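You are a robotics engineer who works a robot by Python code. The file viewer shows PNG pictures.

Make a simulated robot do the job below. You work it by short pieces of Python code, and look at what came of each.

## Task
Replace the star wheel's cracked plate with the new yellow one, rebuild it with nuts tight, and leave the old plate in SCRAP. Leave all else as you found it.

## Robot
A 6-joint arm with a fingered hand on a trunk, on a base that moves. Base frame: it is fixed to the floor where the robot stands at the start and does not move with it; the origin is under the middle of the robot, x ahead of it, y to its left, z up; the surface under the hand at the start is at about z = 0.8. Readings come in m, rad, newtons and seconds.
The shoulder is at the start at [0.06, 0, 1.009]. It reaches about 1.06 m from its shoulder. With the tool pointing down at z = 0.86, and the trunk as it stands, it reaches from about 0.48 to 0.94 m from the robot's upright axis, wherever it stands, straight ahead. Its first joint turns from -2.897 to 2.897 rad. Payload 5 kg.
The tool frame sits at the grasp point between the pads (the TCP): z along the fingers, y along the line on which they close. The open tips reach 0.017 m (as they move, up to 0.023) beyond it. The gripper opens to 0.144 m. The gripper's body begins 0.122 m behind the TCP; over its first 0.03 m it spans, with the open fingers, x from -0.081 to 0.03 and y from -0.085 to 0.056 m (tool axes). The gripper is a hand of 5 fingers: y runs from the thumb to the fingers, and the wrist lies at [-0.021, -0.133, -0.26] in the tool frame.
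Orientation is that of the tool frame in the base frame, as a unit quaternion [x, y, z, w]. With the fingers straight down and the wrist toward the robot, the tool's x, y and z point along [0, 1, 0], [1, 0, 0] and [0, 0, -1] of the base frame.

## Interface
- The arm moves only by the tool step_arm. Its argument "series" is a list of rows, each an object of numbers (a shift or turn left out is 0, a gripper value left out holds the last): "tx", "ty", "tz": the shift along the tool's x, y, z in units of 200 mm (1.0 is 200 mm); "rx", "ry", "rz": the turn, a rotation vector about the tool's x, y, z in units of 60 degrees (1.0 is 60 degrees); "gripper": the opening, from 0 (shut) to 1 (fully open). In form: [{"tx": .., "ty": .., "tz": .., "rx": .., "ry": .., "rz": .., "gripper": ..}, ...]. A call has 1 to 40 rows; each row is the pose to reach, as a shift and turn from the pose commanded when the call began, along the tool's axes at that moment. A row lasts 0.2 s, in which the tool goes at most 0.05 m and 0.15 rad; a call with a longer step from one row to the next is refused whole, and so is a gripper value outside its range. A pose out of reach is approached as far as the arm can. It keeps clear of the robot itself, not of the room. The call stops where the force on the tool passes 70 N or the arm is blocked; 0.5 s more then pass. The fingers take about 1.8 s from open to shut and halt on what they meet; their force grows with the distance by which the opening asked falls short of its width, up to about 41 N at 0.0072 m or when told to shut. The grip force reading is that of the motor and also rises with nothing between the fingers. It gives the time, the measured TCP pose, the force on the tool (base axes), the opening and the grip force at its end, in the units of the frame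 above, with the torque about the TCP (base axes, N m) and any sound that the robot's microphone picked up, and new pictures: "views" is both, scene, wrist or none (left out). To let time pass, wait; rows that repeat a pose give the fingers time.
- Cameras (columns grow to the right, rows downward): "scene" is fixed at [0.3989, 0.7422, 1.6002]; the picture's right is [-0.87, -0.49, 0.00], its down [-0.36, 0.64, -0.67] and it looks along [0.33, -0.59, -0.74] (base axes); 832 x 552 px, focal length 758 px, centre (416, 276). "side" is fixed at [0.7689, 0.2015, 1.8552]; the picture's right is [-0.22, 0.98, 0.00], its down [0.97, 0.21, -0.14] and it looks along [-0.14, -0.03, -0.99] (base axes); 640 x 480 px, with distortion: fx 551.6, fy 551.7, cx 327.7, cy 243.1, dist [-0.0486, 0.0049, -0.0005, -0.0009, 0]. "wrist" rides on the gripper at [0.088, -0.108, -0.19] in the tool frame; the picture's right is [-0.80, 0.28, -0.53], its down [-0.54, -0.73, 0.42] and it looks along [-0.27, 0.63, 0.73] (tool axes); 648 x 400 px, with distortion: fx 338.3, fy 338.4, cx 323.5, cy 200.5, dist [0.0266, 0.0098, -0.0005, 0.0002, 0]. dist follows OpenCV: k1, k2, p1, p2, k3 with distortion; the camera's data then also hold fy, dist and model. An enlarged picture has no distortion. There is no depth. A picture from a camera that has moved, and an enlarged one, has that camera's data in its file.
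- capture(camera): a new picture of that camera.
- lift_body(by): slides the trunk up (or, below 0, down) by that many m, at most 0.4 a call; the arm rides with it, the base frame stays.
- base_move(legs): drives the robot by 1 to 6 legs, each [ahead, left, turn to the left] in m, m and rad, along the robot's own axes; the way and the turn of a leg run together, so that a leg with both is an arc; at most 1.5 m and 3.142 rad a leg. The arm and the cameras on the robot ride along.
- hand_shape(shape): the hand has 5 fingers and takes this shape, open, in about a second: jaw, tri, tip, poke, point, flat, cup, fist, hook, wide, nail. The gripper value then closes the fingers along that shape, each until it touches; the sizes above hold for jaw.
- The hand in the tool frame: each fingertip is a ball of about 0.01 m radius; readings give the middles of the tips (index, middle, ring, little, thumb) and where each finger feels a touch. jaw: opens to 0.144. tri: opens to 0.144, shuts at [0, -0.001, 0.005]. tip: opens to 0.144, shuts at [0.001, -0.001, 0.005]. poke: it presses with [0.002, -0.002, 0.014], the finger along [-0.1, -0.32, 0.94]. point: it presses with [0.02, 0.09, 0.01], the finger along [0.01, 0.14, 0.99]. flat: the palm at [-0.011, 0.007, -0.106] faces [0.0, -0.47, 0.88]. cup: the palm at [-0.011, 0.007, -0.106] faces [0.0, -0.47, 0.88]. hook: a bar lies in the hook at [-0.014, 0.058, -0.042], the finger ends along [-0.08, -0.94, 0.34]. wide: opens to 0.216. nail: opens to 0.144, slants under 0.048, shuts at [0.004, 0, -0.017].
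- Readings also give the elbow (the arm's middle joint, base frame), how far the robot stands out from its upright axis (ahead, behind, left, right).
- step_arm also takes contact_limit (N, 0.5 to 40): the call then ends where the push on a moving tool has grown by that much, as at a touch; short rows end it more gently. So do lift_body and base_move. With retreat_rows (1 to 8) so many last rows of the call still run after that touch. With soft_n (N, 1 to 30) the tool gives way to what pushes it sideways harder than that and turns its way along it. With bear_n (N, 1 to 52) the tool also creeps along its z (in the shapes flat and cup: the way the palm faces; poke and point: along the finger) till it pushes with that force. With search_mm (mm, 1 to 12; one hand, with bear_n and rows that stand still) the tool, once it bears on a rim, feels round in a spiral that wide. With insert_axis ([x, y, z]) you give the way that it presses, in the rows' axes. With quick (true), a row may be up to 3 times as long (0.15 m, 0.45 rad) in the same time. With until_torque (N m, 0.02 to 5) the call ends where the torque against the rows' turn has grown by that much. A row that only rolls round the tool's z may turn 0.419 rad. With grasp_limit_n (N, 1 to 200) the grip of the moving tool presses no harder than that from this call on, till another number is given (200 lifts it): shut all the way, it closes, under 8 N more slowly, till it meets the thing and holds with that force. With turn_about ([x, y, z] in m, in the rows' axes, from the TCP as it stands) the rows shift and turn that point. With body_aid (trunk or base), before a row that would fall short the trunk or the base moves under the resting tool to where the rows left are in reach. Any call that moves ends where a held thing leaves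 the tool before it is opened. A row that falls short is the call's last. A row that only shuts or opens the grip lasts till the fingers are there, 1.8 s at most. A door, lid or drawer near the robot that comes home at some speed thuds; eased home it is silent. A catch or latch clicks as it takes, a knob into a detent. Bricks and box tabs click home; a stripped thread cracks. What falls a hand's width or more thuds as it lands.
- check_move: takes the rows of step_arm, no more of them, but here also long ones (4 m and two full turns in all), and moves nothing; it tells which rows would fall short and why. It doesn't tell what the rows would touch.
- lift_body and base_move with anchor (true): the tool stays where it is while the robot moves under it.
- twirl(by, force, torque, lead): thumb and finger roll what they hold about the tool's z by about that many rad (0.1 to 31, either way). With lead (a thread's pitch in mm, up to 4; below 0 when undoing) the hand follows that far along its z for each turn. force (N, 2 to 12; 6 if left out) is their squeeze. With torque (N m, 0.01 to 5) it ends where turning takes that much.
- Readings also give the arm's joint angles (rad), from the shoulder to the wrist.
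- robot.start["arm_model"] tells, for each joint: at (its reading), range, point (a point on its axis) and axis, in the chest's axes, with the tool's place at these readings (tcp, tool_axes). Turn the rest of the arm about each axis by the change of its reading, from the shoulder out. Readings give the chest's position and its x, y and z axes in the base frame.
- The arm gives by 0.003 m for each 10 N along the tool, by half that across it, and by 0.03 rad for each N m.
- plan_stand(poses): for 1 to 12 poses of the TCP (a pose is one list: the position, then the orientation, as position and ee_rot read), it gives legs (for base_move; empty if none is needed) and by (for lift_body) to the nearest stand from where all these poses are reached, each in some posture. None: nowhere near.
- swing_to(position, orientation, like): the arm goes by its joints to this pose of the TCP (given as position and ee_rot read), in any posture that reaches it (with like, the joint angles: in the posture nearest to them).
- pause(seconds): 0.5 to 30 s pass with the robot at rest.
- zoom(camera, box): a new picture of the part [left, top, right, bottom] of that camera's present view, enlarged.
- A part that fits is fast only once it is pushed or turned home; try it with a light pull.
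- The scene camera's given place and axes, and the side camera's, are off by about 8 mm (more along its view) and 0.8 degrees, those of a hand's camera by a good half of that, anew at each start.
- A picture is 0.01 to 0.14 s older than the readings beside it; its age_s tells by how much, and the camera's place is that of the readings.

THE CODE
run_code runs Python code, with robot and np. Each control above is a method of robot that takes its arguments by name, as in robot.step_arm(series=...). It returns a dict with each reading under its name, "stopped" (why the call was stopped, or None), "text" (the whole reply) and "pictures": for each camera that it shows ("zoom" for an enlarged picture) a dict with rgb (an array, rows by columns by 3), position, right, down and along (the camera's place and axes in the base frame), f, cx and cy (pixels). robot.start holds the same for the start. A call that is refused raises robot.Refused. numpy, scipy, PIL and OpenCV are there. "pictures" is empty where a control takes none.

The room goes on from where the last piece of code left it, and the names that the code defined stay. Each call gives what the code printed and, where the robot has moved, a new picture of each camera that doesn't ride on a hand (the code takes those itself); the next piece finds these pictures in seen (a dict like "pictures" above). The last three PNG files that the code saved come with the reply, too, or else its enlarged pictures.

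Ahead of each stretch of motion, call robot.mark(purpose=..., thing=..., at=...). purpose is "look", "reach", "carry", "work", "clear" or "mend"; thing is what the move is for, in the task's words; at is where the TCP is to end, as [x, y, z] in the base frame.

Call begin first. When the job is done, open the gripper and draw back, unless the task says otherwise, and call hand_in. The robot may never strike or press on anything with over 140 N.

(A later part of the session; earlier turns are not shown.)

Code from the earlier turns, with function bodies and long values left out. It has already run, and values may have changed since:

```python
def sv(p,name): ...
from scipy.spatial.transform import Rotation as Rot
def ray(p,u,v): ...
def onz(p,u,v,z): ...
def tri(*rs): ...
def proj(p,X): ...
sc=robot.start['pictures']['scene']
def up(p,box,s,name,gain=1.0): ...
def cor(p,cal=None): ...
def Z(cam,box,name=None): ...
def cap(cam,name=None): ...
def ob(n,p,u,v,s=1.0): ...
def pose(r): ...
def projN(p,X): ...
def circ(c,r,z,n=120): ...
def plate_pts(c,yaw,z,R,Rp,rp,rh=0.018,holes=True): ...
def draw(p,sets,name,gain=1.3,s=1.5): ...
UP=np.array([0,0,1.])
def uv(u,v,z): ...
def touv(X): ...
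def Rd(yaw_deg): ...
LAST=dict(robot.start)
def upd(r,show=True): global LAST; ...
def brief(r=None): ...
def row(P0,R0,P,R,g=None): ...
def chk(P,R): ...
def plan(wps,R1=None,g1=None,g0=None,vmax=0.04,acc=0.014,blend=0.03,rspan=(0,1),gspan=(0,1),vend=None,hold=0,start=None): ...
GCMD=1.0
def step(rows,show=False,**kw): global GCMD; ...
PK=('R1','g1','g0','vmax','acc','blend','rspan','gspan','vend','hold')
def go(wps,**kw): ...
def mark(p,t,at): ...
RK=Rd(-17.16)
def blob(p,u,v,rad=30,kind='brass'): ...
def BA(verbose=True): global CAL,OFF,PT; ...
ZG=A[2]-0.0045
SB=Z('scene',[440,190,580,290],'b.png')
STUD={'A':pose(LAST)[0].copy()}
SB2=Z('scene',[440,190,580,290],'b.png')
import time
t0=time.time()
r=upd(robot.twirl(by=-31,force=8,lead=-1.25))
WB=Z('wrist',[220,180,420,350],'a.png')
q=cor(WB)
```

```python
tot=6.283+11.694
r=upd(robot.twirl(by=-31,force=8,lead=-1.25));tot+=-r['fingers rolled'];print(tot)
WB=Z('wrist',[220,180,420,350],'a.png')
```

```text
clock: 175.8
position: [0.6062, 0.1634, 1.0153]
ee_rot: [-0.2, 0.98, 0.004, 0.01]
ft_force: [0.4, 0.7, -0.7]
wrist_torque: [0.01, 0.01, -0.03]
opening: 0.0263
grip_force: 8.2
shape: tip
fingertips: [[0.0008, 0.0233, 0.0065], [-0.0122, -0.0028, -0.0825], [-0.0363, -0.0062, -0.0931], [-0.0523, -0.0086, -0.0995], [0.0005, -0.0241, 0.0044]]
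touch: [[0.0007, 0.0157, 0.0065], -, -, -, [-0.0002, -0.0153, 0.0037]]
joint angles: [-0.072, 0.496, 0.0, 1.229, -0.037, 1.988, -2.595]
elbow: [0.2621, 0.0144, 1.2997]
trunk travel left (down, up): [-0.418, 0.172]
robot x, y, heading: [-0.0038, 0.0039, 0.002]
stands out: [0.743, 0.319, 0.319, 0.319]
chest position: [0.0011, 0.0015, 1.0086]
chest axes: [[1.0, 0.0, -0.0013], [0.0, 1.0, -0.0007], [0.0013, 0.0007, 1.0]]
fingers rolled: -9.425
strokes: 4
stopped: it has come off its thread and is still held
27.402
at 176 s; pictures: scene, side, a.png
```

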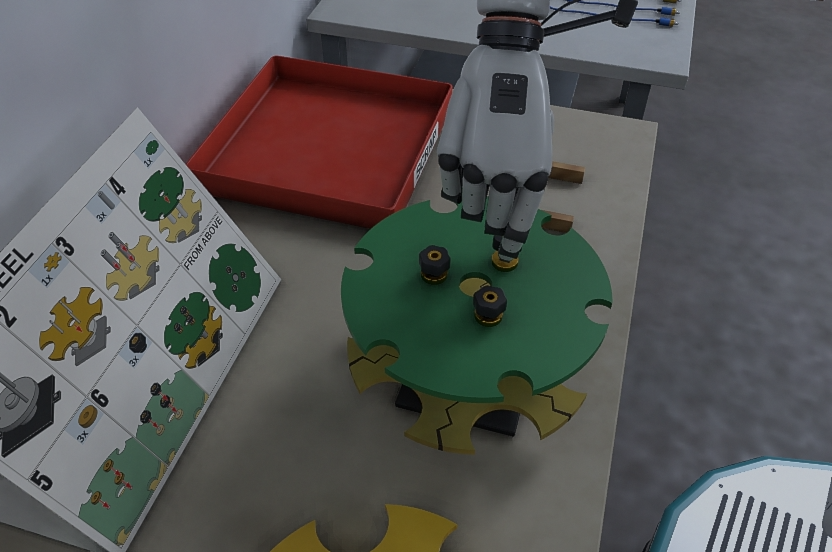

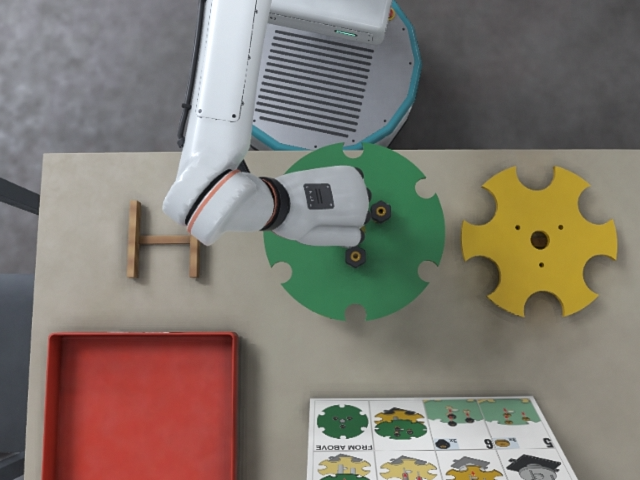

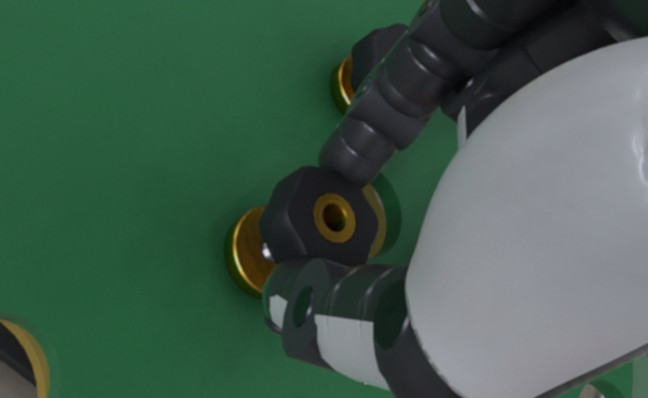

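```python
def zrows(dz,stepm=0.001,g=None):
    P0,R0=pose(LAST);n=int(np.ceil(abs(dz)/stepm))
    return [row(P0,R0,P0+UP*dz*(i+1)/n,R0,g) for i in range(n)]
KSP={'A':uv(0.50,-0.176,0),'B':uv(0.50,-0.128,0),'C':uv(0.50,-0.08,0)}
P,R=pose(LAST);T=KSP['A']
mark('carry','first nut',T+UP*0.824)
r=go([np.r_[P[:2],1.055],T+UP*1.04,T+UP*0.831],R1=RK,blend=[0.02,0.07],rspan=(0.05,0.75),vend=(0.01,0.008),views='wrist')
WB=Z('wrist',[220,180,420,350],'a.png')
q=cor(sc);print(proj(q,T+UP*.81))
SB=Z('scene',[440,190,580,290],'b.png')
```

```text
Traceback (most recent call last):
  File "code20", line 8, in <module>
    r=go([np.r_[P[:2],1.055],T+UP*1.04,T+UP*0.831],R1=RK,blend=[0.02,0.07],rspan=(0.05,0.75),vend=(0.01,0.008),views='wrist')
  File "code12", line 46, in go
    return step(rows,**{k:v for k,v in kw.items() if k not in PK})
  File "code12", line 38, in step
    r=upd(robot.step_arm(series=rows,**kw),show)
          ~~~~~~~~~~~~~~^^^^^^^^^^^^^^^^^^
Refused: the rows must be a list of 1 to 40 entries
at 176 s; pictures: none, as the robot has not moved
```

```python
def plan(wps,R1=None,g1=None,g0=None,vmax=0.042,acc=0.014,blend=0.03,rspan=(0,1),gspan=(0,1),vend=None,vbeg=None,hold=0,start=None,wmax=0.135):
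    P0,R0=start or pose(LAST)
    pts=[P0]+[np.array(w,float) for w in wps]
    dense=[pts[0]]
    for i in range(1,len(pts)-1):
        a,b,c=pts[i-1],pts[i],pts[i+1]
        la,lc=np.linalg.norm(b-a),np.linalg.norm(c-b)
        bl=blend[i-1] if isinstance(blend,(list,tuple)) else blend
        da=min(bl,la*(0.98 if i==1 else .5));dc=min(bl,lc*(0.98 if i==len(pts)-2 else .5))
        p,q=b+(a-b)/la*da,b+(c-b)/lc*dc
        for t in np.linspace(0,1,15): dense.append((1-t)**2*p+2*t*(1-t)*b+t*t*q)
    dense.append(pts[-1]);dense=np.array(dense)
    s=np.r_[0,np.cumsum(np.linalg.norm(np.diff(dense,axis=0),axis=1))];L=max(s[-1],1e-6)
    R1=R0 if R1 is None else R1
    w=Rot.from_matrix(R0.T@R1).as_rotvec();ang=np.linalg.norm(w)
    def sm(x):
        y=np.clip(x,0,1);a=0.15
        return np.where(y<a,y*y/(2*a),np.where(y>1-a,1-a-(1-y)**2/(2*a),y-a/2))/(1-a)
    ss=np.linspace(0,L,1500);ds=ss[1]
    fr=sm((ss/L-rspan[0])/(rspan[1]-rspan[0]))
    v=np.minimum(vmax,wmax/np.maximum(np.gradient(fr*ang,ds),1e-9))
    if vend: v[ss>L-vend[0]]=np.minimum(v[ss>L-vend[0]],vend[1])
    if vbeg: v[ss<vbeg[0]]=np.minimum(v[ss<vbeg[0]],vbeg[1])
    v[0]=v[-1]=min(1e-3,v.min())
    for i in range(1,len(v)): v[i]=min(v[i],np.sqrt(v[i-1]**2+2*acc*ds))
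    for i in range(len(v)-2,-1,-1): v[i]=min(v[i],np.sqrt(v[i+1]**2+2*acc*ds))
    tt=np.r_[0,np.cumsum(ds/((v[1:]+v[:-1])/2))];n=max(1,int(np.ceil(tt[-1])))
    si=np.interp(np.arange(1,n+1)/n*tt[-1],tt,ss)
    rows=[]
    if g1 is not None and g0 is None: g0=GCMD
    for x in si:
        P=np.array([np.interp(x,s,dense[:,j]) for j in range(3)]);f=np.interp(x,ss,fr)
        g=None if g1 is None else g0+(g1-g0)*float(np.clip((x/L-gspan[0])/(gspan[1]-gspan[0]),0,1))
        rows.append(row(P0,R0,P,R0@Rot.from_rotvec(w*f).as_matrix(),g))
    return rows+[dict(rows[-1]) for _ in range(hold)]
PK=PK+('vbeg','wmax')
r=go([np.r_[P[:2],1.055],T+UP*1.04,T+UP*0.831],R1=RK,blend=[0.02,0.07],rspan=(0.03,0.8),vend=(0.01,0.008),views='wrist')
WB=Z('wrist',[220,180,420,350],'a.png')
q=cor(sc);print(proj(q,T+UP*.81))
SB=Z('scene',[440,190,580,290],'b.png')
```

```text
t 181.1 P [ 0.527  -0.0618  0.8287] yaw -17.3 zax [ 0.006  0.005 -1.   ] F [-1.0, -0.4, -0.9] T [0.01, -0.02, 0.01] op 0.0259 gf 8.1 stop None
[610.99306143 263.19489347]
at 181 s; pictures: scene, side, a.png, b.png
```

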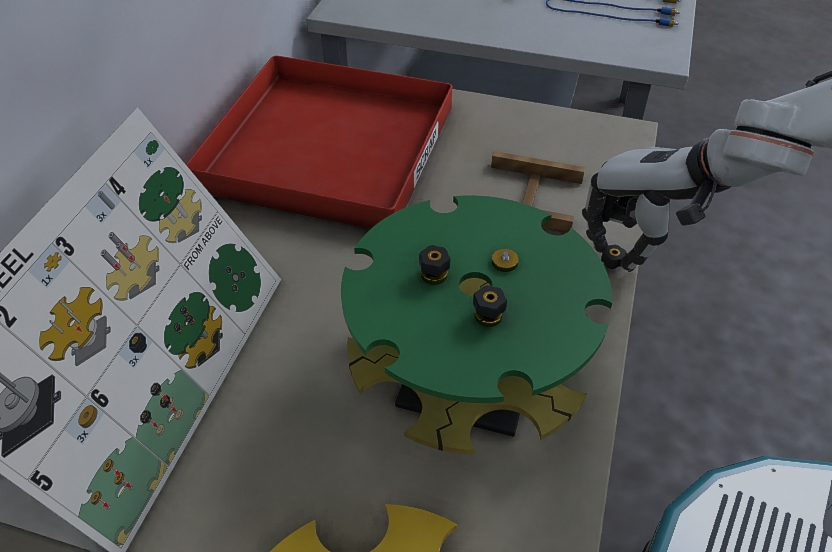

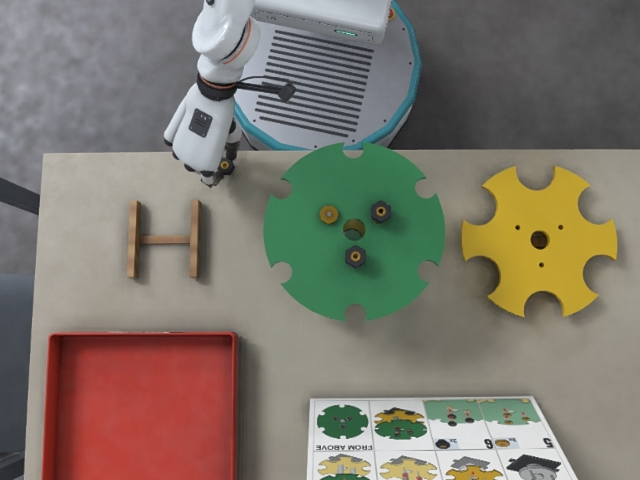

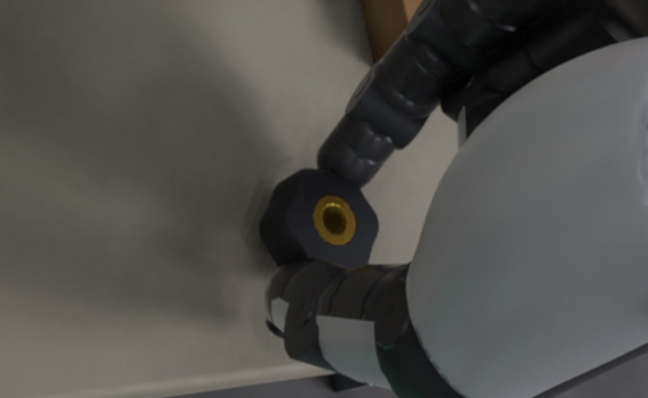

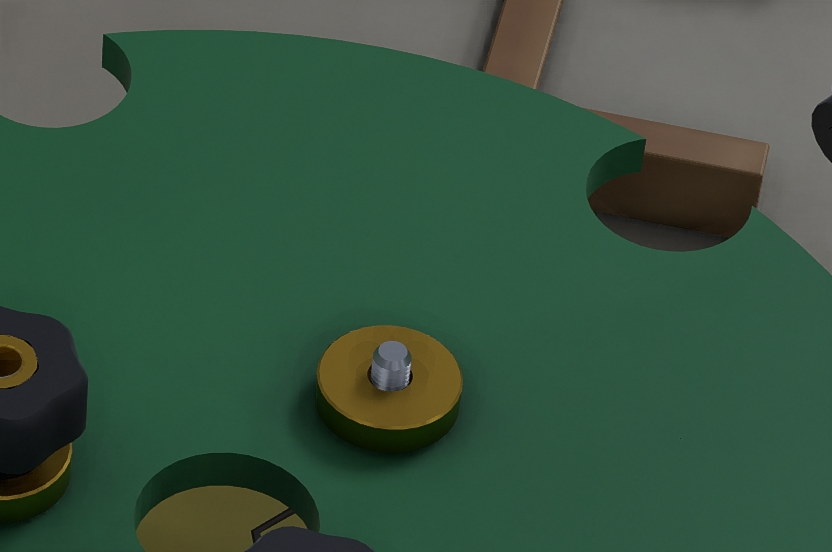

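```python
r=step(zrows(-0.014,0.001),contact_limit=2.5,show=True)
```

```text
clock: 183.1
position: [0.5283, -0.0614, 0.8258]
ee_rot: [0.806, 0.593, 0.004, 0.0]
ft_force: [1.1, 0.5, 0.2]
wrist_torque: [0.05, 0.01, 0.02]
opening: 0.0278
grip_force: 8.5
shape: tip
fingertips: [[0.0008, 0.0229, 0.0052], [-0.0121, -0.0033, -0.0837], [-0.0363, -0.0062, -0.0931], [-0.0523, -0.0086, -0.0995], [0.0012, -0.024, 0.0039]]
touch: [[0.0008, 0.0154, 0.0049], -, -, -, [0.0006, -0.0162, 0.0039]]
joint angles: [0.129, -0.023, 0.0, 2.429, -0.887, 0.154, 0.946]
elbow: [0.092, -0.0032, 1.3618]
joints allow a turn about the tool's z of: [0.0, 0.0]
trunk travel left (down, up): [-0.418, 0.172]
robot x, y, heading: [-0.0038, 0.0039, 0.002]
stands out: [0.591, 0.319, 0.319, 0.319]
chest position: [0.001, 0.0004, 1.0089]
chest axes: [[1.0, 0.0, -0.0005], [0.0, 1.0, -0.0003], [0.0005, 0.0003, 1.0]]
stopped in row 8: the force on the tool changed by as much as was asked; the commanded pose now lies on the row's line, as far along as the tool got
at 183 s; pictures: scene, side
```

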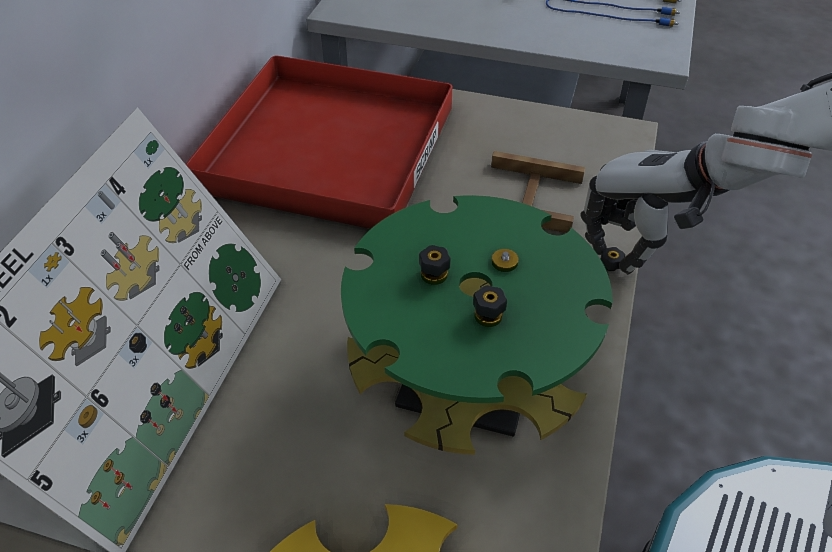

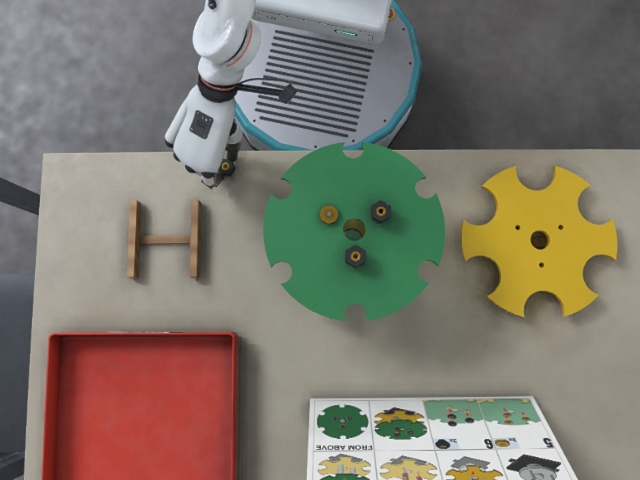

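```python
PARK={'kA':pose(LAST)}
P,R=pose(LAST)
mark('clear','first nut',P+UP*0.03)
r=step([dict(gripper=0.33)])
DOFF=np.array([0.0007,0.0004,0])
B=PT['kB']+DOFF
mark('reach','second nut',np.r_[B[:2],ZG])
r=go([np.r_[P[:2],1.05],np.r_[B[:2],1.05],np.r_[B[:2],1.018]],R1=RK,blend=[0.07,0.03],vbeg=(0.015,0.012),views='wrist')
def measure_knob(X,name=None,rad=40):
    p=Z('wrist',[220,180,420,350],name);q=cor(p);c,e=blob(p,*proj(q,X),rad)
    return onz(q,*c,X[2]),e
print(measure_knob(PT['kB'],'a.png'),PT['kB'])
DK=Z('side',[170,130,276,210],'b.png')
X=np.r_[PARK['kA'][0][:2],0.829];c,e=blob(DK,*proj(cor(DK),X),40);print(onz(cor(DK),*c,0.829),e,X)
```

```text
t 184.8 P [ 0.5281 -0.0615  0.8254] yaw -17.3 zax [ 0.006  0.005 -1.   ] F [-0.5, 0.0, 0.3] T [-0.01, 0.02, -0.02] op 0.0479 gf 0.0 stop None
t 188.6 P [0.589  0.2461 1.0165] yaw -17.2 zax [-0.006 -0.002 -1.   ] F [0.7, 0.6, 0.2] T [0.04, 0.01, 0.01] op 0.0479 gf 0.0 stop None
(array([0.58798353, 0.24475162, 1.00442623]), array([38.7, 48.2])) [0.58766814 0.24323364 1.00442623]
[ 0.52678276 -0.06085746  0.829     ] [42.9 44.8] [ 0.5283 -0.0614  0.829 ]
at 189 s; pictures: scene, side, a.png, b.png
```

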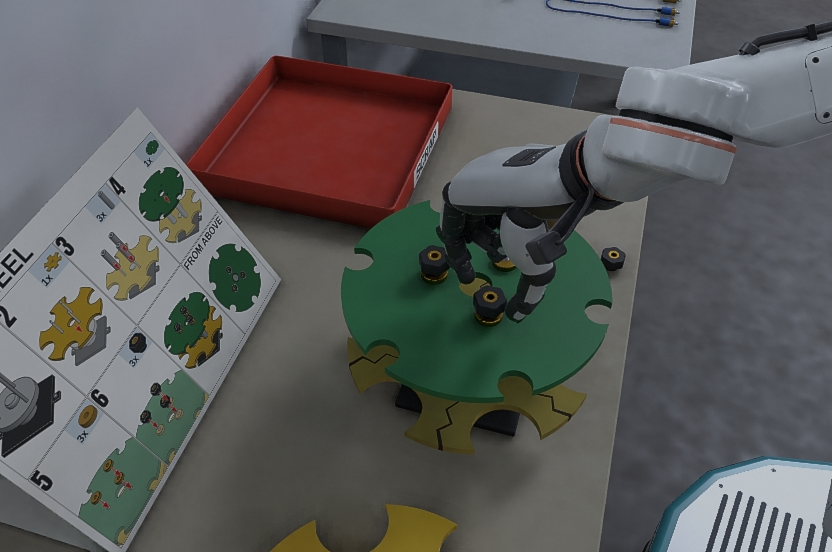

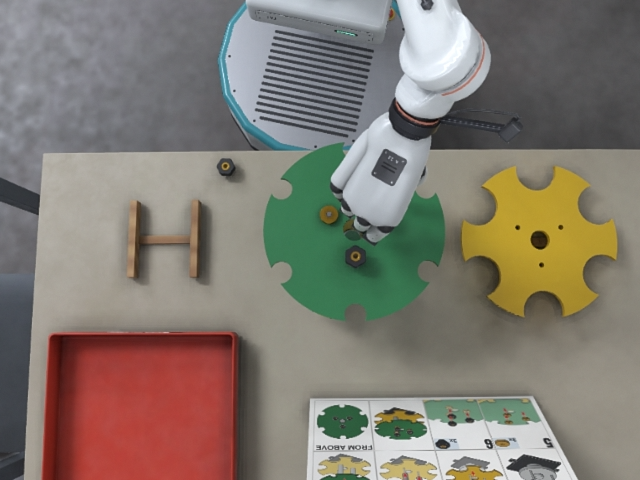

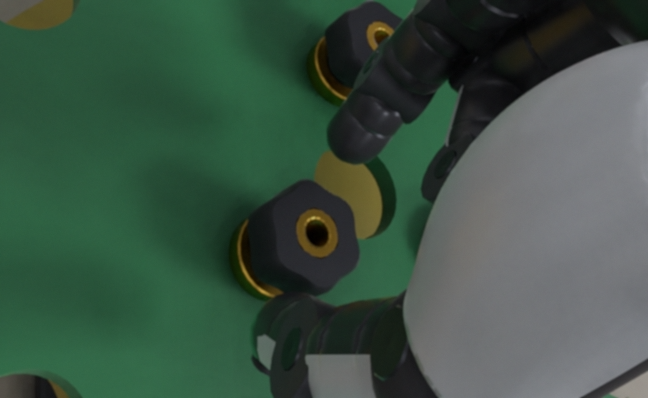

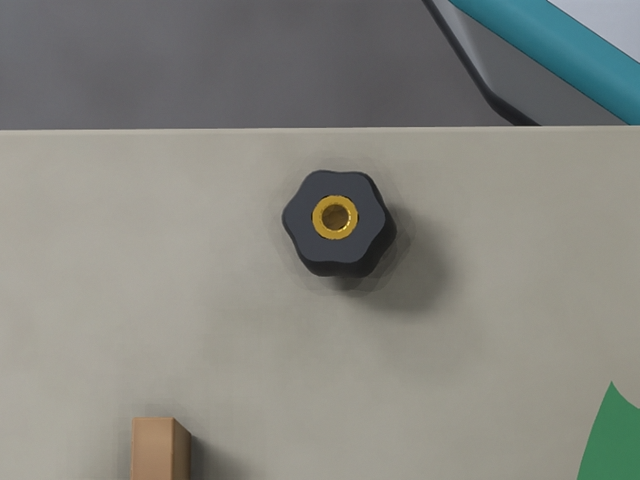

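```python
Bm=measure_knob(PT['kB'])[0]
r=go([np.r_[Bm[:2]+[0.0005,0],ZG]],R1=RK,vmax=0.02,acc=0.008)
STUD['B']=pose(LAST)[0].copy()
print(measure_knob(PT['kB']))
mark('work','second nut',pose(LAST)[0]+[0,0,0.015])
tot=0
for i in range(2):
    r=upd(robot.twirl(by=-31,force=10 if i==0 else 8,lead=-1.25),False);tot+=-r['fingers rolled'];brief();print(tot,r['strokes'],r.get('touch'))
    if r['stopped']: break
WB=Z('wrist',[220,180,420,350],'a.png')
```

```text
t 189.6 P [0.5875 0.2434 1.0002] yaw -17.1 zax [ 0.002 -0.003 -1.   ] F [0.8, 0.2, 0.7] T [-0.04, -0.01, -0.02] op 0.0479 gf 0.0 stop None
(array([0.58866841, 0.24293773, 1.00442623]), array([39.7, 50.9]))
t 256.2 P [0.5887 0.2447 1.0048] yaw 113.0 zax [ 0.025  0.007 -1.   ] F [-0.1, -0.2, 0.0] T [0.0, 0.02, 0.01] op 0.0406 gf 0.1 stop None
11.694 5 None
t 334.9 P [0.5903 0.2462 1.0074] yaw 112.9 zax [ 0.024  0.021 -0.999] F [-0.2, 0.4, -0.2] T [0.01, 0.0, 0.01] op 0.0381 gf 0.1 stop None
24.26 5 None
at 335 s; pictures: scene, side, a.png
```

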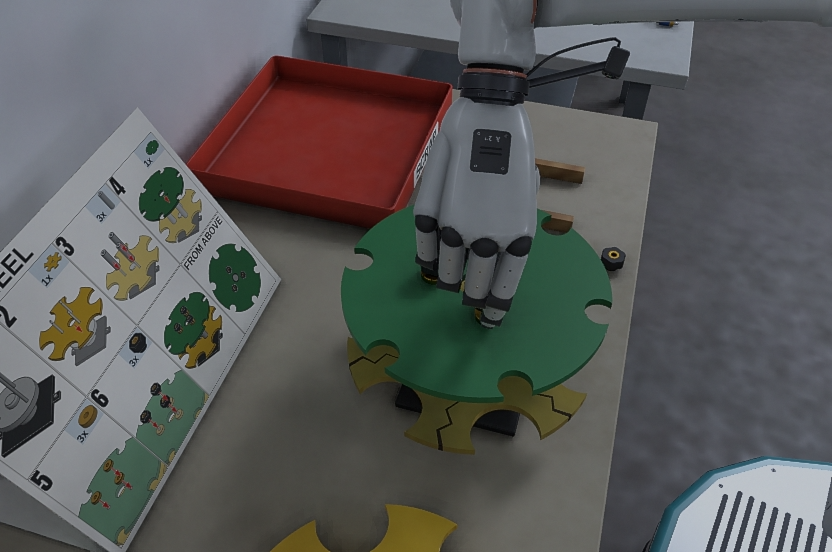

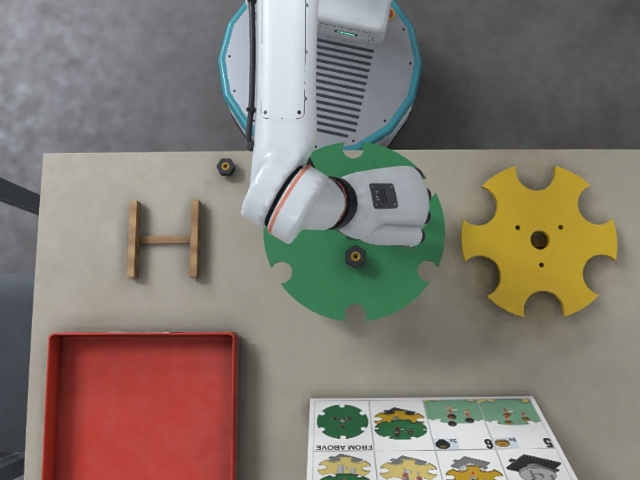

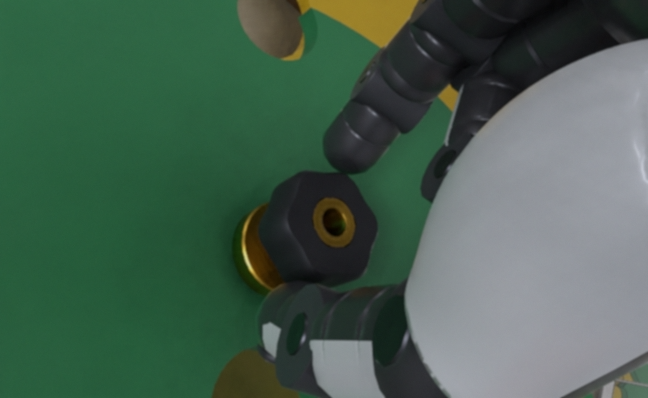

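```python
r=upd(robot.twirl(by=-15,force=8,lead=-1.25),False);tot+=-r['fingers rolled'];brief();print(tot,r['strokes'],r.get('touch'))
WB=Z('wrist',[220,180,420,350],'a.png')
```

```text
t 356.8 P [0.5893 0.2443 1.0146] yaw 112.7 zax [ 0.024  0.021 -0.999] F [-0.1, 0.1, -0.7] T [-0.01, -0.02, 0.02] op 0.0246 gf 8.5 stop it has come off its thread and is still held
27.402 2 [[0.0011, 0.0149, 0.0064], None, None, None, [0.0002, -0.0155, 0.0033]]
at 357 s; pictures: scene, side, a.png
```

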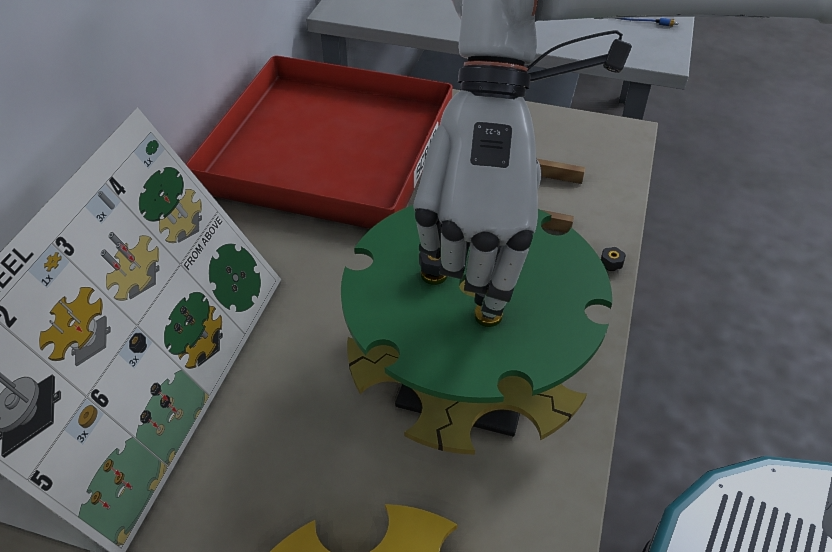

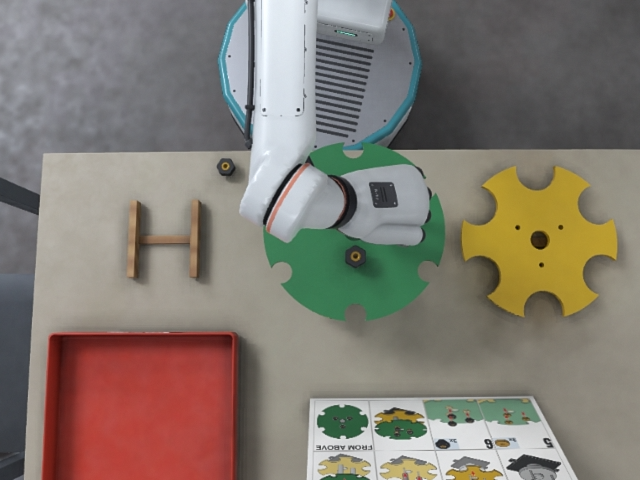

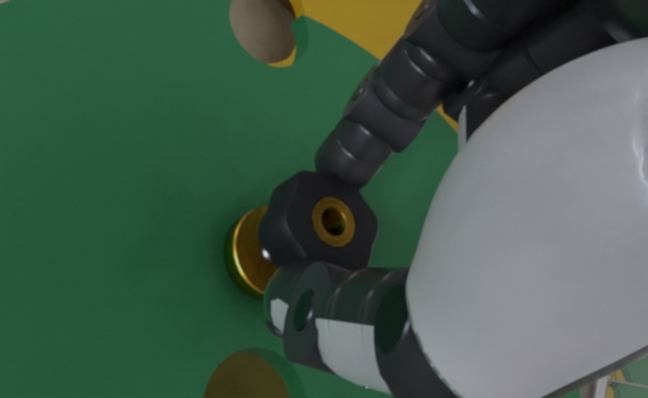

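```python
def yawof(R): return np.degrees(np.arctan2(R[1,1],R[0,1]))
def Rz(d): return Rot.from_euler('z',d,degrees=True).as_matrix()
def park_knob(key,name,T):
    P,R=pose(LAST)
    mark('carry',name,T+UP*0.825)
    go([np.r_[P[:2],1.055],T+UP*1.04,T+UP*0.832],R1=Rz(-17.16-yawof(R))@R,blend=[0.02,0.07],rspan=(0.03,0.8),vend=(0.01,0.008))
    r=step(zrows(-0.014,0.001),contact_limit=2.5)
    assert r['stopped'] and abs(r['position'][2]-0.825)<0.004
    PARK[key]=pose(LAST)
    mark('clear',name,pose(LAST)[0]+UP*0.03)
    step([dict(gripper=0.33)])
park_knob('kB','second nut',uv(0.506,-0.128,0))
P,R=pose(LAST)
Cc=PT['kC']+DOFF
mark('reach','third nut',np.r_[Cc[:2],ZG])
r=go([np.r_[P[:2],1.05],np.r_[Cc[:2],1.05],np.r_[Cc[:2],1.018]],R1=RK,blend=[0.07,0.03],vbeg=(0.015,0.012))
print(measure_knob(PT['kC'],'a.png'),PT['kC'])
```

```text
t 362.1 P [ 0.5219 -0.0112  0.8316] yaw -17.2 zax [-0.001 -0.028 -1.   ] F [-0.5, 0.8, -0.1] T [0.01, 0.01, 0.01] op 0.0235 gf 8.4 stop None
t 364.3 P [ 0.5214 -0.0116  0.8265] yaw -17.2 zax [-0.001 -0.028 -1.   ] F [0.0, -1.0, 0.5] T [-0.01, -0.01, 0.01] op 0.0235 gf 7.9 stop stopped in row 8: the force on the tool changed by as much as was asked; the commanded pose now lies on the row's line, as far along as the tool got
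t 366.6 P [ 0.5219 -0.0123  0.8259] yaw -17.2 zax [-0.001 -0.028 -1.   ] F [-0.1, 0.4, -0.6] T [-0.03, 0.01, -0.03] op 0.0479 gf 0.1 stop None
t 370.9 P [0.666  0.2197 1.0183] yaw -17.1 zax [ 0.007  0.    -1.   ] F [0.6, 0.6, -0.5] T [0.0, -0.04, 0.0] op 0.0472 gf 0.0 stop None
(array([0.66624423, 0.21948512, 1.00438027]), array([38.7, 47.8])) [0.66678981 0.21874693 1.00438027]
at 371 s; pictures: scene, side, a.png
```

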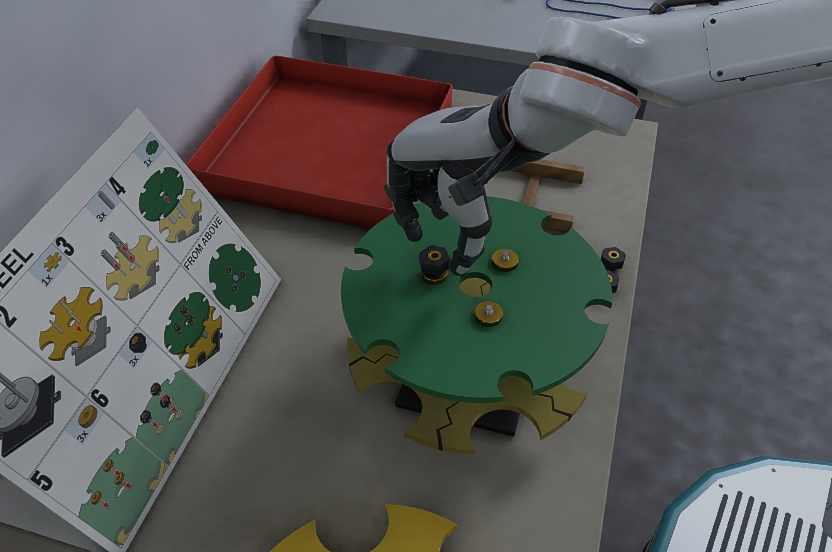

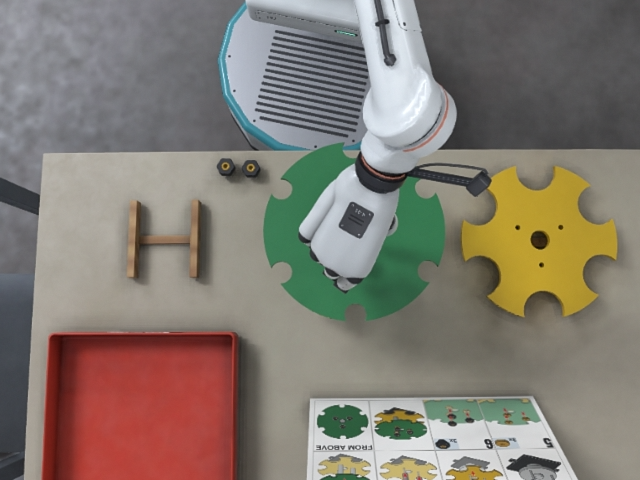

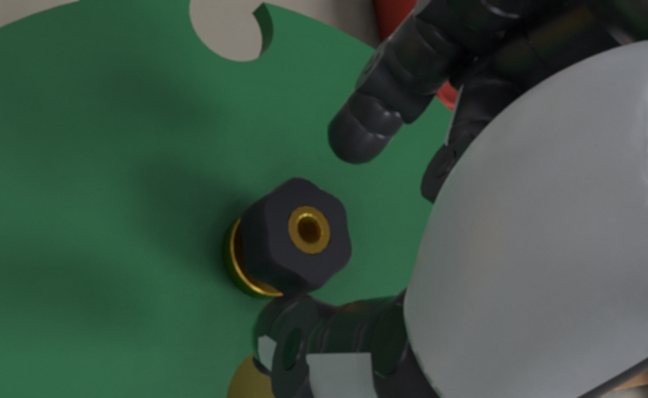

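```python
Cm=measure_knob(PT['kC'])[0]
r=go([np.r_[Cm[:2]+[0.0007,0],ZG]],R1=RK,vmax=0.02,acc=0.008)
STUD['C']=pose(LAST)[0].copy()
mark('work','third nut',pose(LAST)[0]+[0,0,0.015])
r=step([dict(gripper=0.0)],grasp_limit_n=25);print(r.get('touch'),r['fingertips'])
for i in range(7):
    r=step([dict(rz=-np.degrees(0.04)/60)]);print(r.get('touch'))
WB=Z('wrist',[220,180,420,350],'a.png')
```

```text
t 372.0 P [0.6675 0.2193 0.9997] yaw -17.2 zax [-0.002 -0.004 -1.   ] F [0.7, 0.3, 0.0] T [-0.01, -0.02, 0.01] op 0.0472 gf 0.1 stop None
t 373.5 P [0.6659 0.2194 0.9993] yaw -17.1 zax [-0.001 -0.006 -1.   ] F [-1.2, -0.6, -0.4] T [-0.05, -0.03, 0.06] op 0.0315 gf 24.4 stop None
[[0.0009, 0.0195, 0.0051], None, None, None, [0.001, -0.0151, 0.0038]] [[-0.0005, 0.0264, 0.0053], [-0.0124, -0.0055, -0.0752], [-0.035, -0.0101, -0.0861], [-0.0512, -0.011, -0.0949], [0.0003, -0.0243, 0.004]]
t 374.2 P [0.666  0.2194 0.9994] yaw -14.9 zax [-0.004 -0.008 -1.   ] F [0.0, -2.8, -0.4] T [0.0, -0.04, -0.04] op 0.0315 gf 25.0 stop None
[[0.0005, 0.0198, 0.0045], None, None, None, [0.0012, -0.0157, 0.0042]]
t 375.1 P [0.666  0.2195 0.9994] yaw -12.7 zax [-0.002 -0.001 -1.   ] F [0.4, -3.6, 0.7] T [-0.07, -0.07, -0.04] op 0.0315 gf 25.0 stop None
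[[0.0003, 0.0193, 0.0053], None, None, None, [0.0008, -0.0158, 0.0041]]
t 375.6 P [0.666  0.2194 0.9994] yaw -10.3 zax [-0.004 -0.008 -1.   ] F [-0.9, -3.7, -0.9] T [-0.04, 0.0, 0.0] op 0.0316 gf 24.9 stop None
[[0.0002, 0.0206, 0.0047], None, None, None, [0.001, -0.0153, 0.0042]]
t 376.2 P [0.6661 0.2192 0.9994] yaw -8.2 zax [ 0.002  0.001 -1.   ] F [-0.4, -1.4, 0.3] T [0.0, -0.03, -0.04] op 0.0316 gf 25.0 stop None
[[-0.001, 0.0188, 0.0045], None, None, None, [0.0003, -0.0169, 0.0041]]
t 376.7 P [0.6661 0.2192 0.9994] yaw -5.6 zax [-0.002 -0.004 -1.   ] F [0.0, -2.7, 0.3] T [-0.03, -0.06, -0.06] op 0.0316 gf 25.2 stop None
[[-0.0004, 0.019, 0.0058], None, None, None, [0.0019, -0.0177, 0.0041]]
t 377.3 P [0.6662 0.2192 0.9995] yaw -3.6 zax [-0.004 -0.004 -1.   ] F [-1.1, -3.2, 0.5] T [-0.01, -0.01, -0.05] op 0.0316 gf 25.7 stop None
[[0.0002, 0.0193, 0.0056], None, None, None, [0.0014, -0.0177, 0.0041]]
t 377.8 P [0.6662 0.2195 0.9995] yaw -1.6 zax [-0.006 -0.006 -1.   ] F [-1.5, -1.8, -0.4] T [0.03, -0.04, 0.0] op 0.0315 gf 25.3 stop None
[[-0.0001, 0.0184, 0.0052], None, None, None, [-0.0007, -0.0173, 0.0045]]
at 378 s; pictures: scene, side, a.png
```

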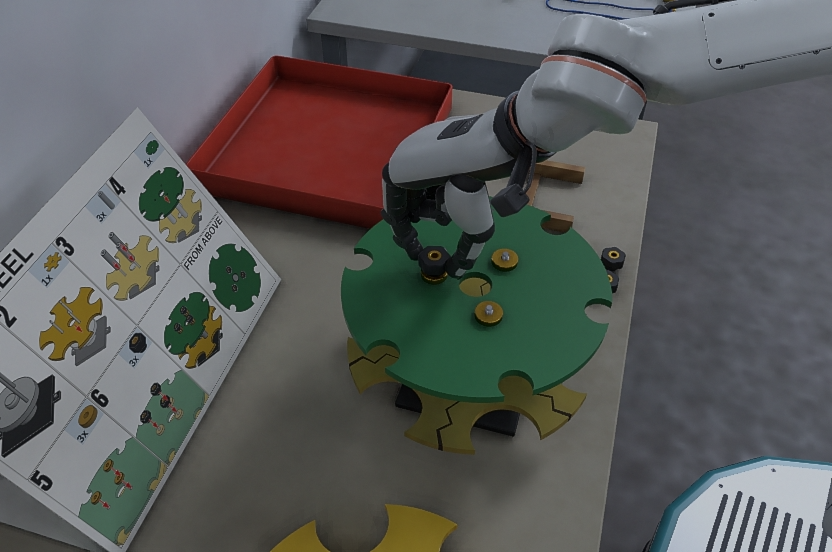

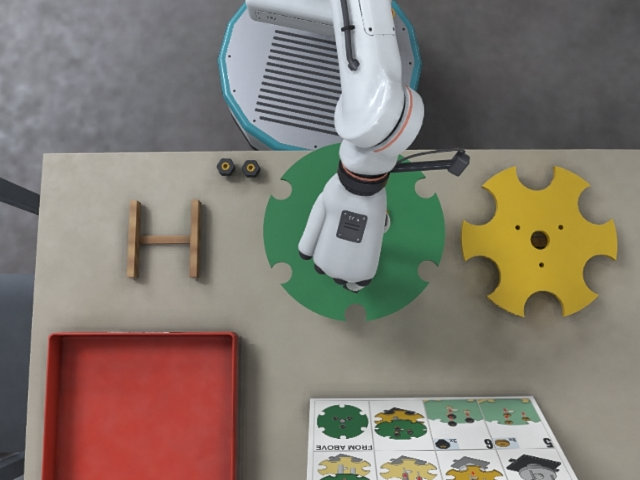

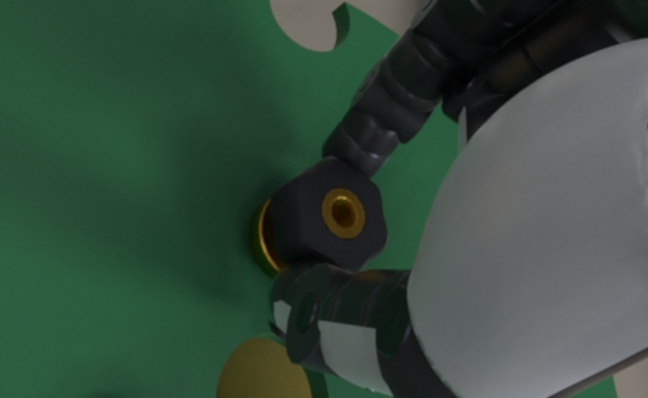

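```python
tot=0.28
for i in range(3):
    r=upd(robot.twirl(by=-31,force=8,lead=-1.25),False);tot+=-r['fingers rolled'];brief();print(tot,r['strokes'],r.get('touch'))
    if r['stopped']: break
WB=Z('wrist',[220,180,420,350],'a.png')
```

```text
t 443.5 P [0.6661 0.2206 1.0047] yaw 108.5 zax [ 0.006 -0.001 -1.   ] F [-0.2, -0.5, 0.7] T [0.01, -0.01, -0.01] op 0.0434 gf 0.0 stop None
11.625 5 None
t 521.7 P [0.6683 0.2207 1.006 ] yaw 108.6 zax [ 0.025  0.008 -1.   ] F [-0.6, -1.2, 0.1] T [-0.01, 0.02, -0.02] op 0.0349 gf 0.0 stop None
24.191000000000003 5 None
t 543.0 P [0.6683 0.2207 1.013 ] yaw 108.5 zax [ 0.027  0.008 -1.   ] F [-0.3, 0.4, 0.1] T [0.02, -0.01, 0.02] op 0.0278 gf 7.8 stop it has come off its thread and is still held
27.333000000000002 2 [[0.0, 0.0145, 0.0045], None, None, None, [0.0002, -0.016, 0.0041]]
at 543 s; pictures: scene, side, a.png
```

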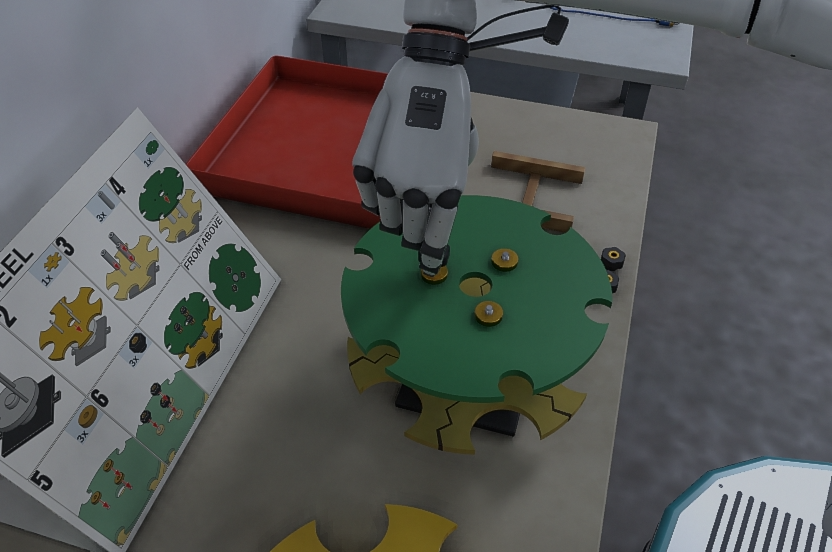

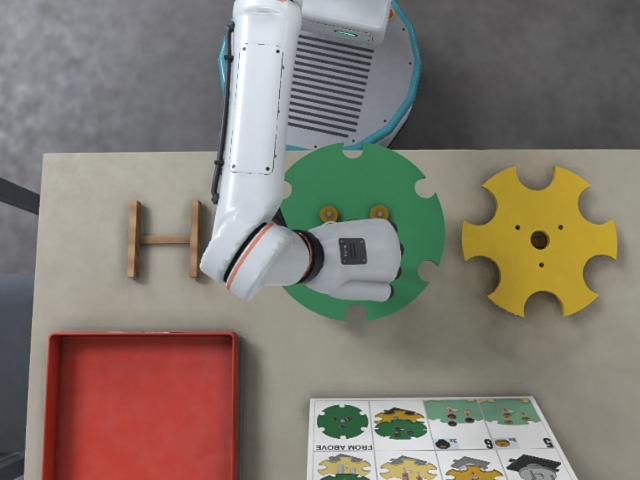

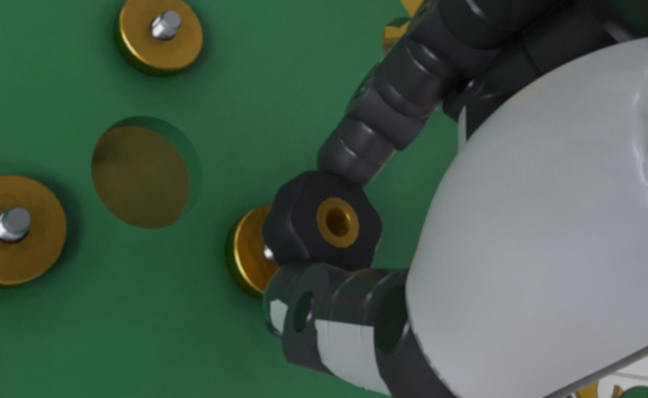

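```python
park_knob('kC','third nut',uv(0.506,-0.083,0))
SW=Z('scene',[400,225,540,335],'b.png');DW=Z('side',[305,190,411,280],'c.png')
P,R=pose(LAST)
Aw=PT['kA']+DOFF
mark('reach','first washer',np.r_[Aw[:2],0.986])
r=go([np.r_[P[:2],1.04],np.r_[Aw[:2],1.04],np.r_[Aw[:2],1.002]],R1=RK,blend=[0.06,0.03],vbeg=(0.015,0.012),g1=0.30,gspan=(0.3,0.8))
WW=Z('wrist',[220,180,420,350],'a.png')
```

```text
t 548.1 P [0.5119 0.0325 0.8328] yaw -16.8 zax [-0.006 -0.022 -1.   ] F [-0.4, -0.3, -0.2] T [-0.02, 0.01, 0.04] op 0.025 gf 24.9 stop None
t 550.5 P [0.513  0.0312 0.8247] yaw -16.8 zax [-0.007 -0.025 -1.   ] F [0.2, 0.8, 0.7] T [-0.02, -0.02, 0.0] op 0.025 gf 25.4 stop stopped in row 9: the force on the tool changed by as much as was asked; the commanded pose now lies on the row's line, as far along as the tool got
t 552.8 P [0.5124 0.0321 0.8239] yaw -16.8 zax [-0.007 -0.025 -1.   ] F [0.9, -0.5, 0.5] T [0.01, 0.02, 0.01] op 0.0463 gf 0.0 stop None
t 555.8 P [0.6078 0.1621 1.0018] yaw -17.0 zax [-0.003 -0.002 -1.   ] F [0.8, -0.4, -0.1] T [0.0, 0.01, 0.02] op 0.0434 gf 0.1 stop None
at 556 s; pictures: scene, side, b.png, c.png, a.png
```

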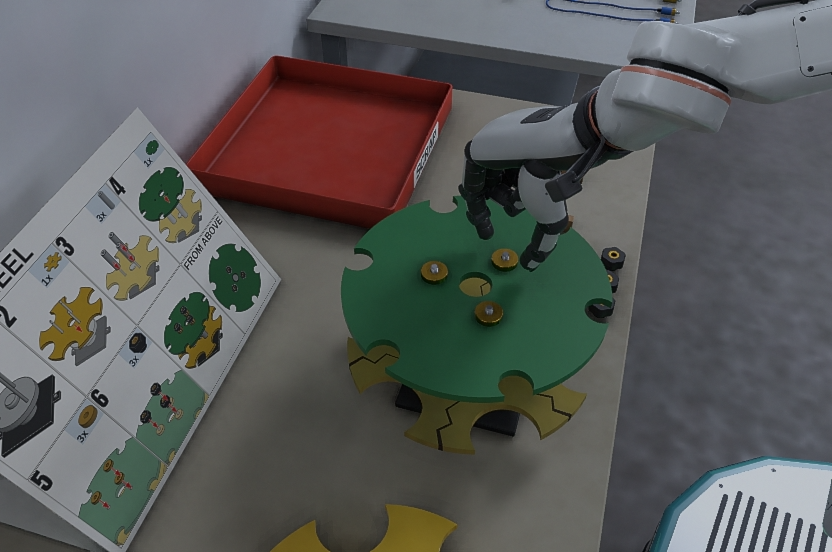

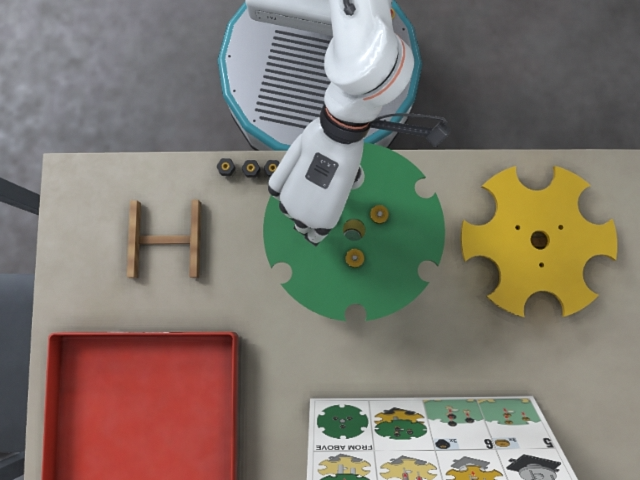

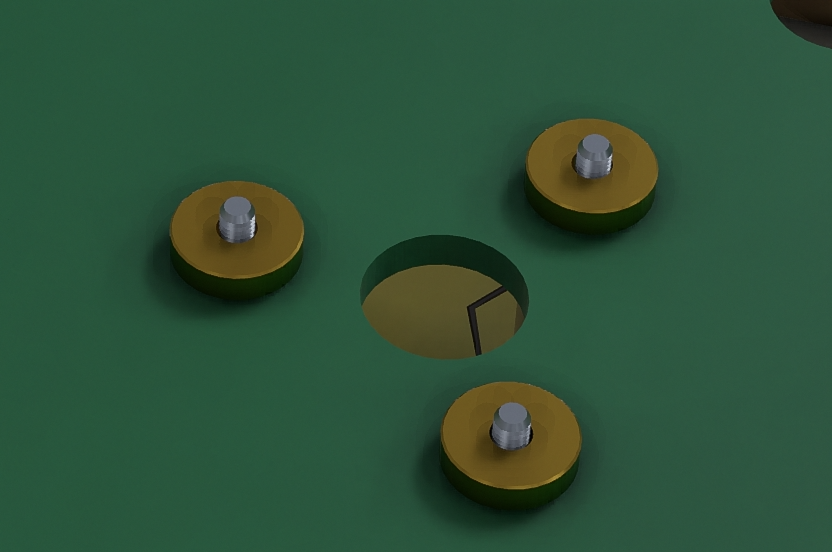

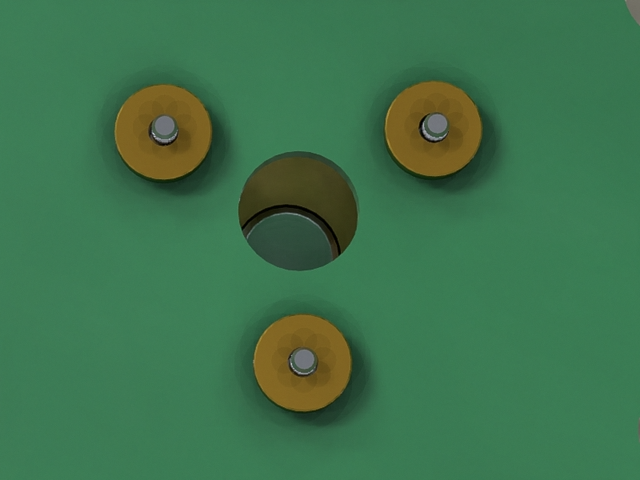

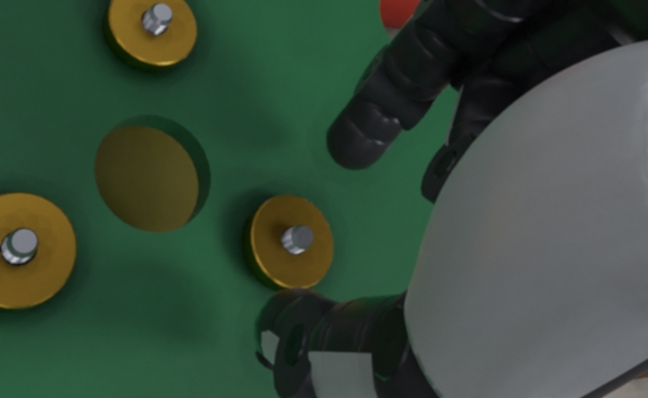

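```python
TIP={}
for k,a,b in [('A',(595.5,144),(164.7,125.3)),('B',(512.5,413),(436.3,124)),('C',(237,207),(304,359))]:
    TIP[k],e=tri(ray(cor(SW),*a),ray(cor(DW),*b));print(k,TIP[k].round(4),np.round(e,4))
for k,a,b in [('A',(592,165.5),(163.5,131.5)),('B',(511,435),(433.5,129)),('C',(237,229),(302.5,363))]:
    x,e=tri(ray(cor(SW),*a),ray(cor(DW),*b));print('washer',k,x.round(4),np.round(e,4))
print(onz(cor(WW),303.5,237,TIP['A'][2]),onz(cor(WW),24.5,241.5,TIP['B'][2]),onz(cor(WW),161.5,13.5,TIP['C'][2]))
Aw=onz(cor(WW),303.5,237,TIP['A'][2])
r=go([np.r_[Aw[:2]+[0.0005,0],0.990]],R1=RK,vmax=0.012,acc=0.006)
r=step(zrows(-0.009,0.001),contact_limit=2,show=True)
```

```text
A [0.6059 0.1626 0.9875] [0.0001 0.0001]
B [0.5878 0.2431 0.9872] [0.0001 0.0001]
C [0.6668 0.2188 0.9872] [0. 0.]
washer A [0.6063 0.1622 0.9801] [0.0002 0.0002]
washer B [0.5878 0.2428 0.9798] [0.0002 0.0002]
washer C [0.667  0.2186 0.9798] [0.0002 0.0002]
[0.60736891 0.16260499 0.98751509] [0.58927718 0.24307292 0.98720252] [0.66825621 0.21913463 0.98717724]
t 556.7 P [0.6085 0.1631 0.9901] yaw -17.6 zax [ 0.005  0.004 -1.   ] F [-0.5, -0.4, 0.3] T [0.02, 0.03, 0.02] op 0.0434 gf 0.0 stop None
clock: 558.2
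position: [0.6082, 0.1629, 0.9883]
ee_rot: [0.807, 0.591, 0.003, 0.0]
ft_force: [-0.9, 0.0, 0.1]
wrist_torque: [0.01, -0.03, -0.01]
opening: 0.0429
grip_force: 0.0
shape: tip
fingertips: [[0.0001, 0.0323, 0.0063], [-0.0117, -0.0052, -0.0668], [-0.0347, -0.0103, -0.0787], [-0.0521, -0.0114, -0.0876], [-0.0005, -0.0335, 0.0043]]
touch: [[0.0041, 0.0353, 0.0179], -, -, -, -]
joint angles: [-0.415, 0.042, 0.0, 1.901, -0.841, 0.904, 0.831]
elbow: [0.1106, 0.0211, 1.3611]
joints allow a turn about the tool's z of: [1.92, -0.524]
trunk travel left (down, up): [-0.418, 0.172]
robot x, y, heading: [-0.0038, 0.0039, 0.002]
stands out: [0.676, 0.319, 0.319, 0.319]
chest position: [0.0008, 0.0003, 1.0092]
chest axes: [[1.0, 0.0, -0.0007], [0.0, 1.0, -0.0008], [0.0007, 0.0008, 1.0]]
stopped in row 5: the force on the tool changed by as much as was asked; the commanded pose now lies on the row's line, as far along as the tool got
at 558 s; pictures: scene, side
```

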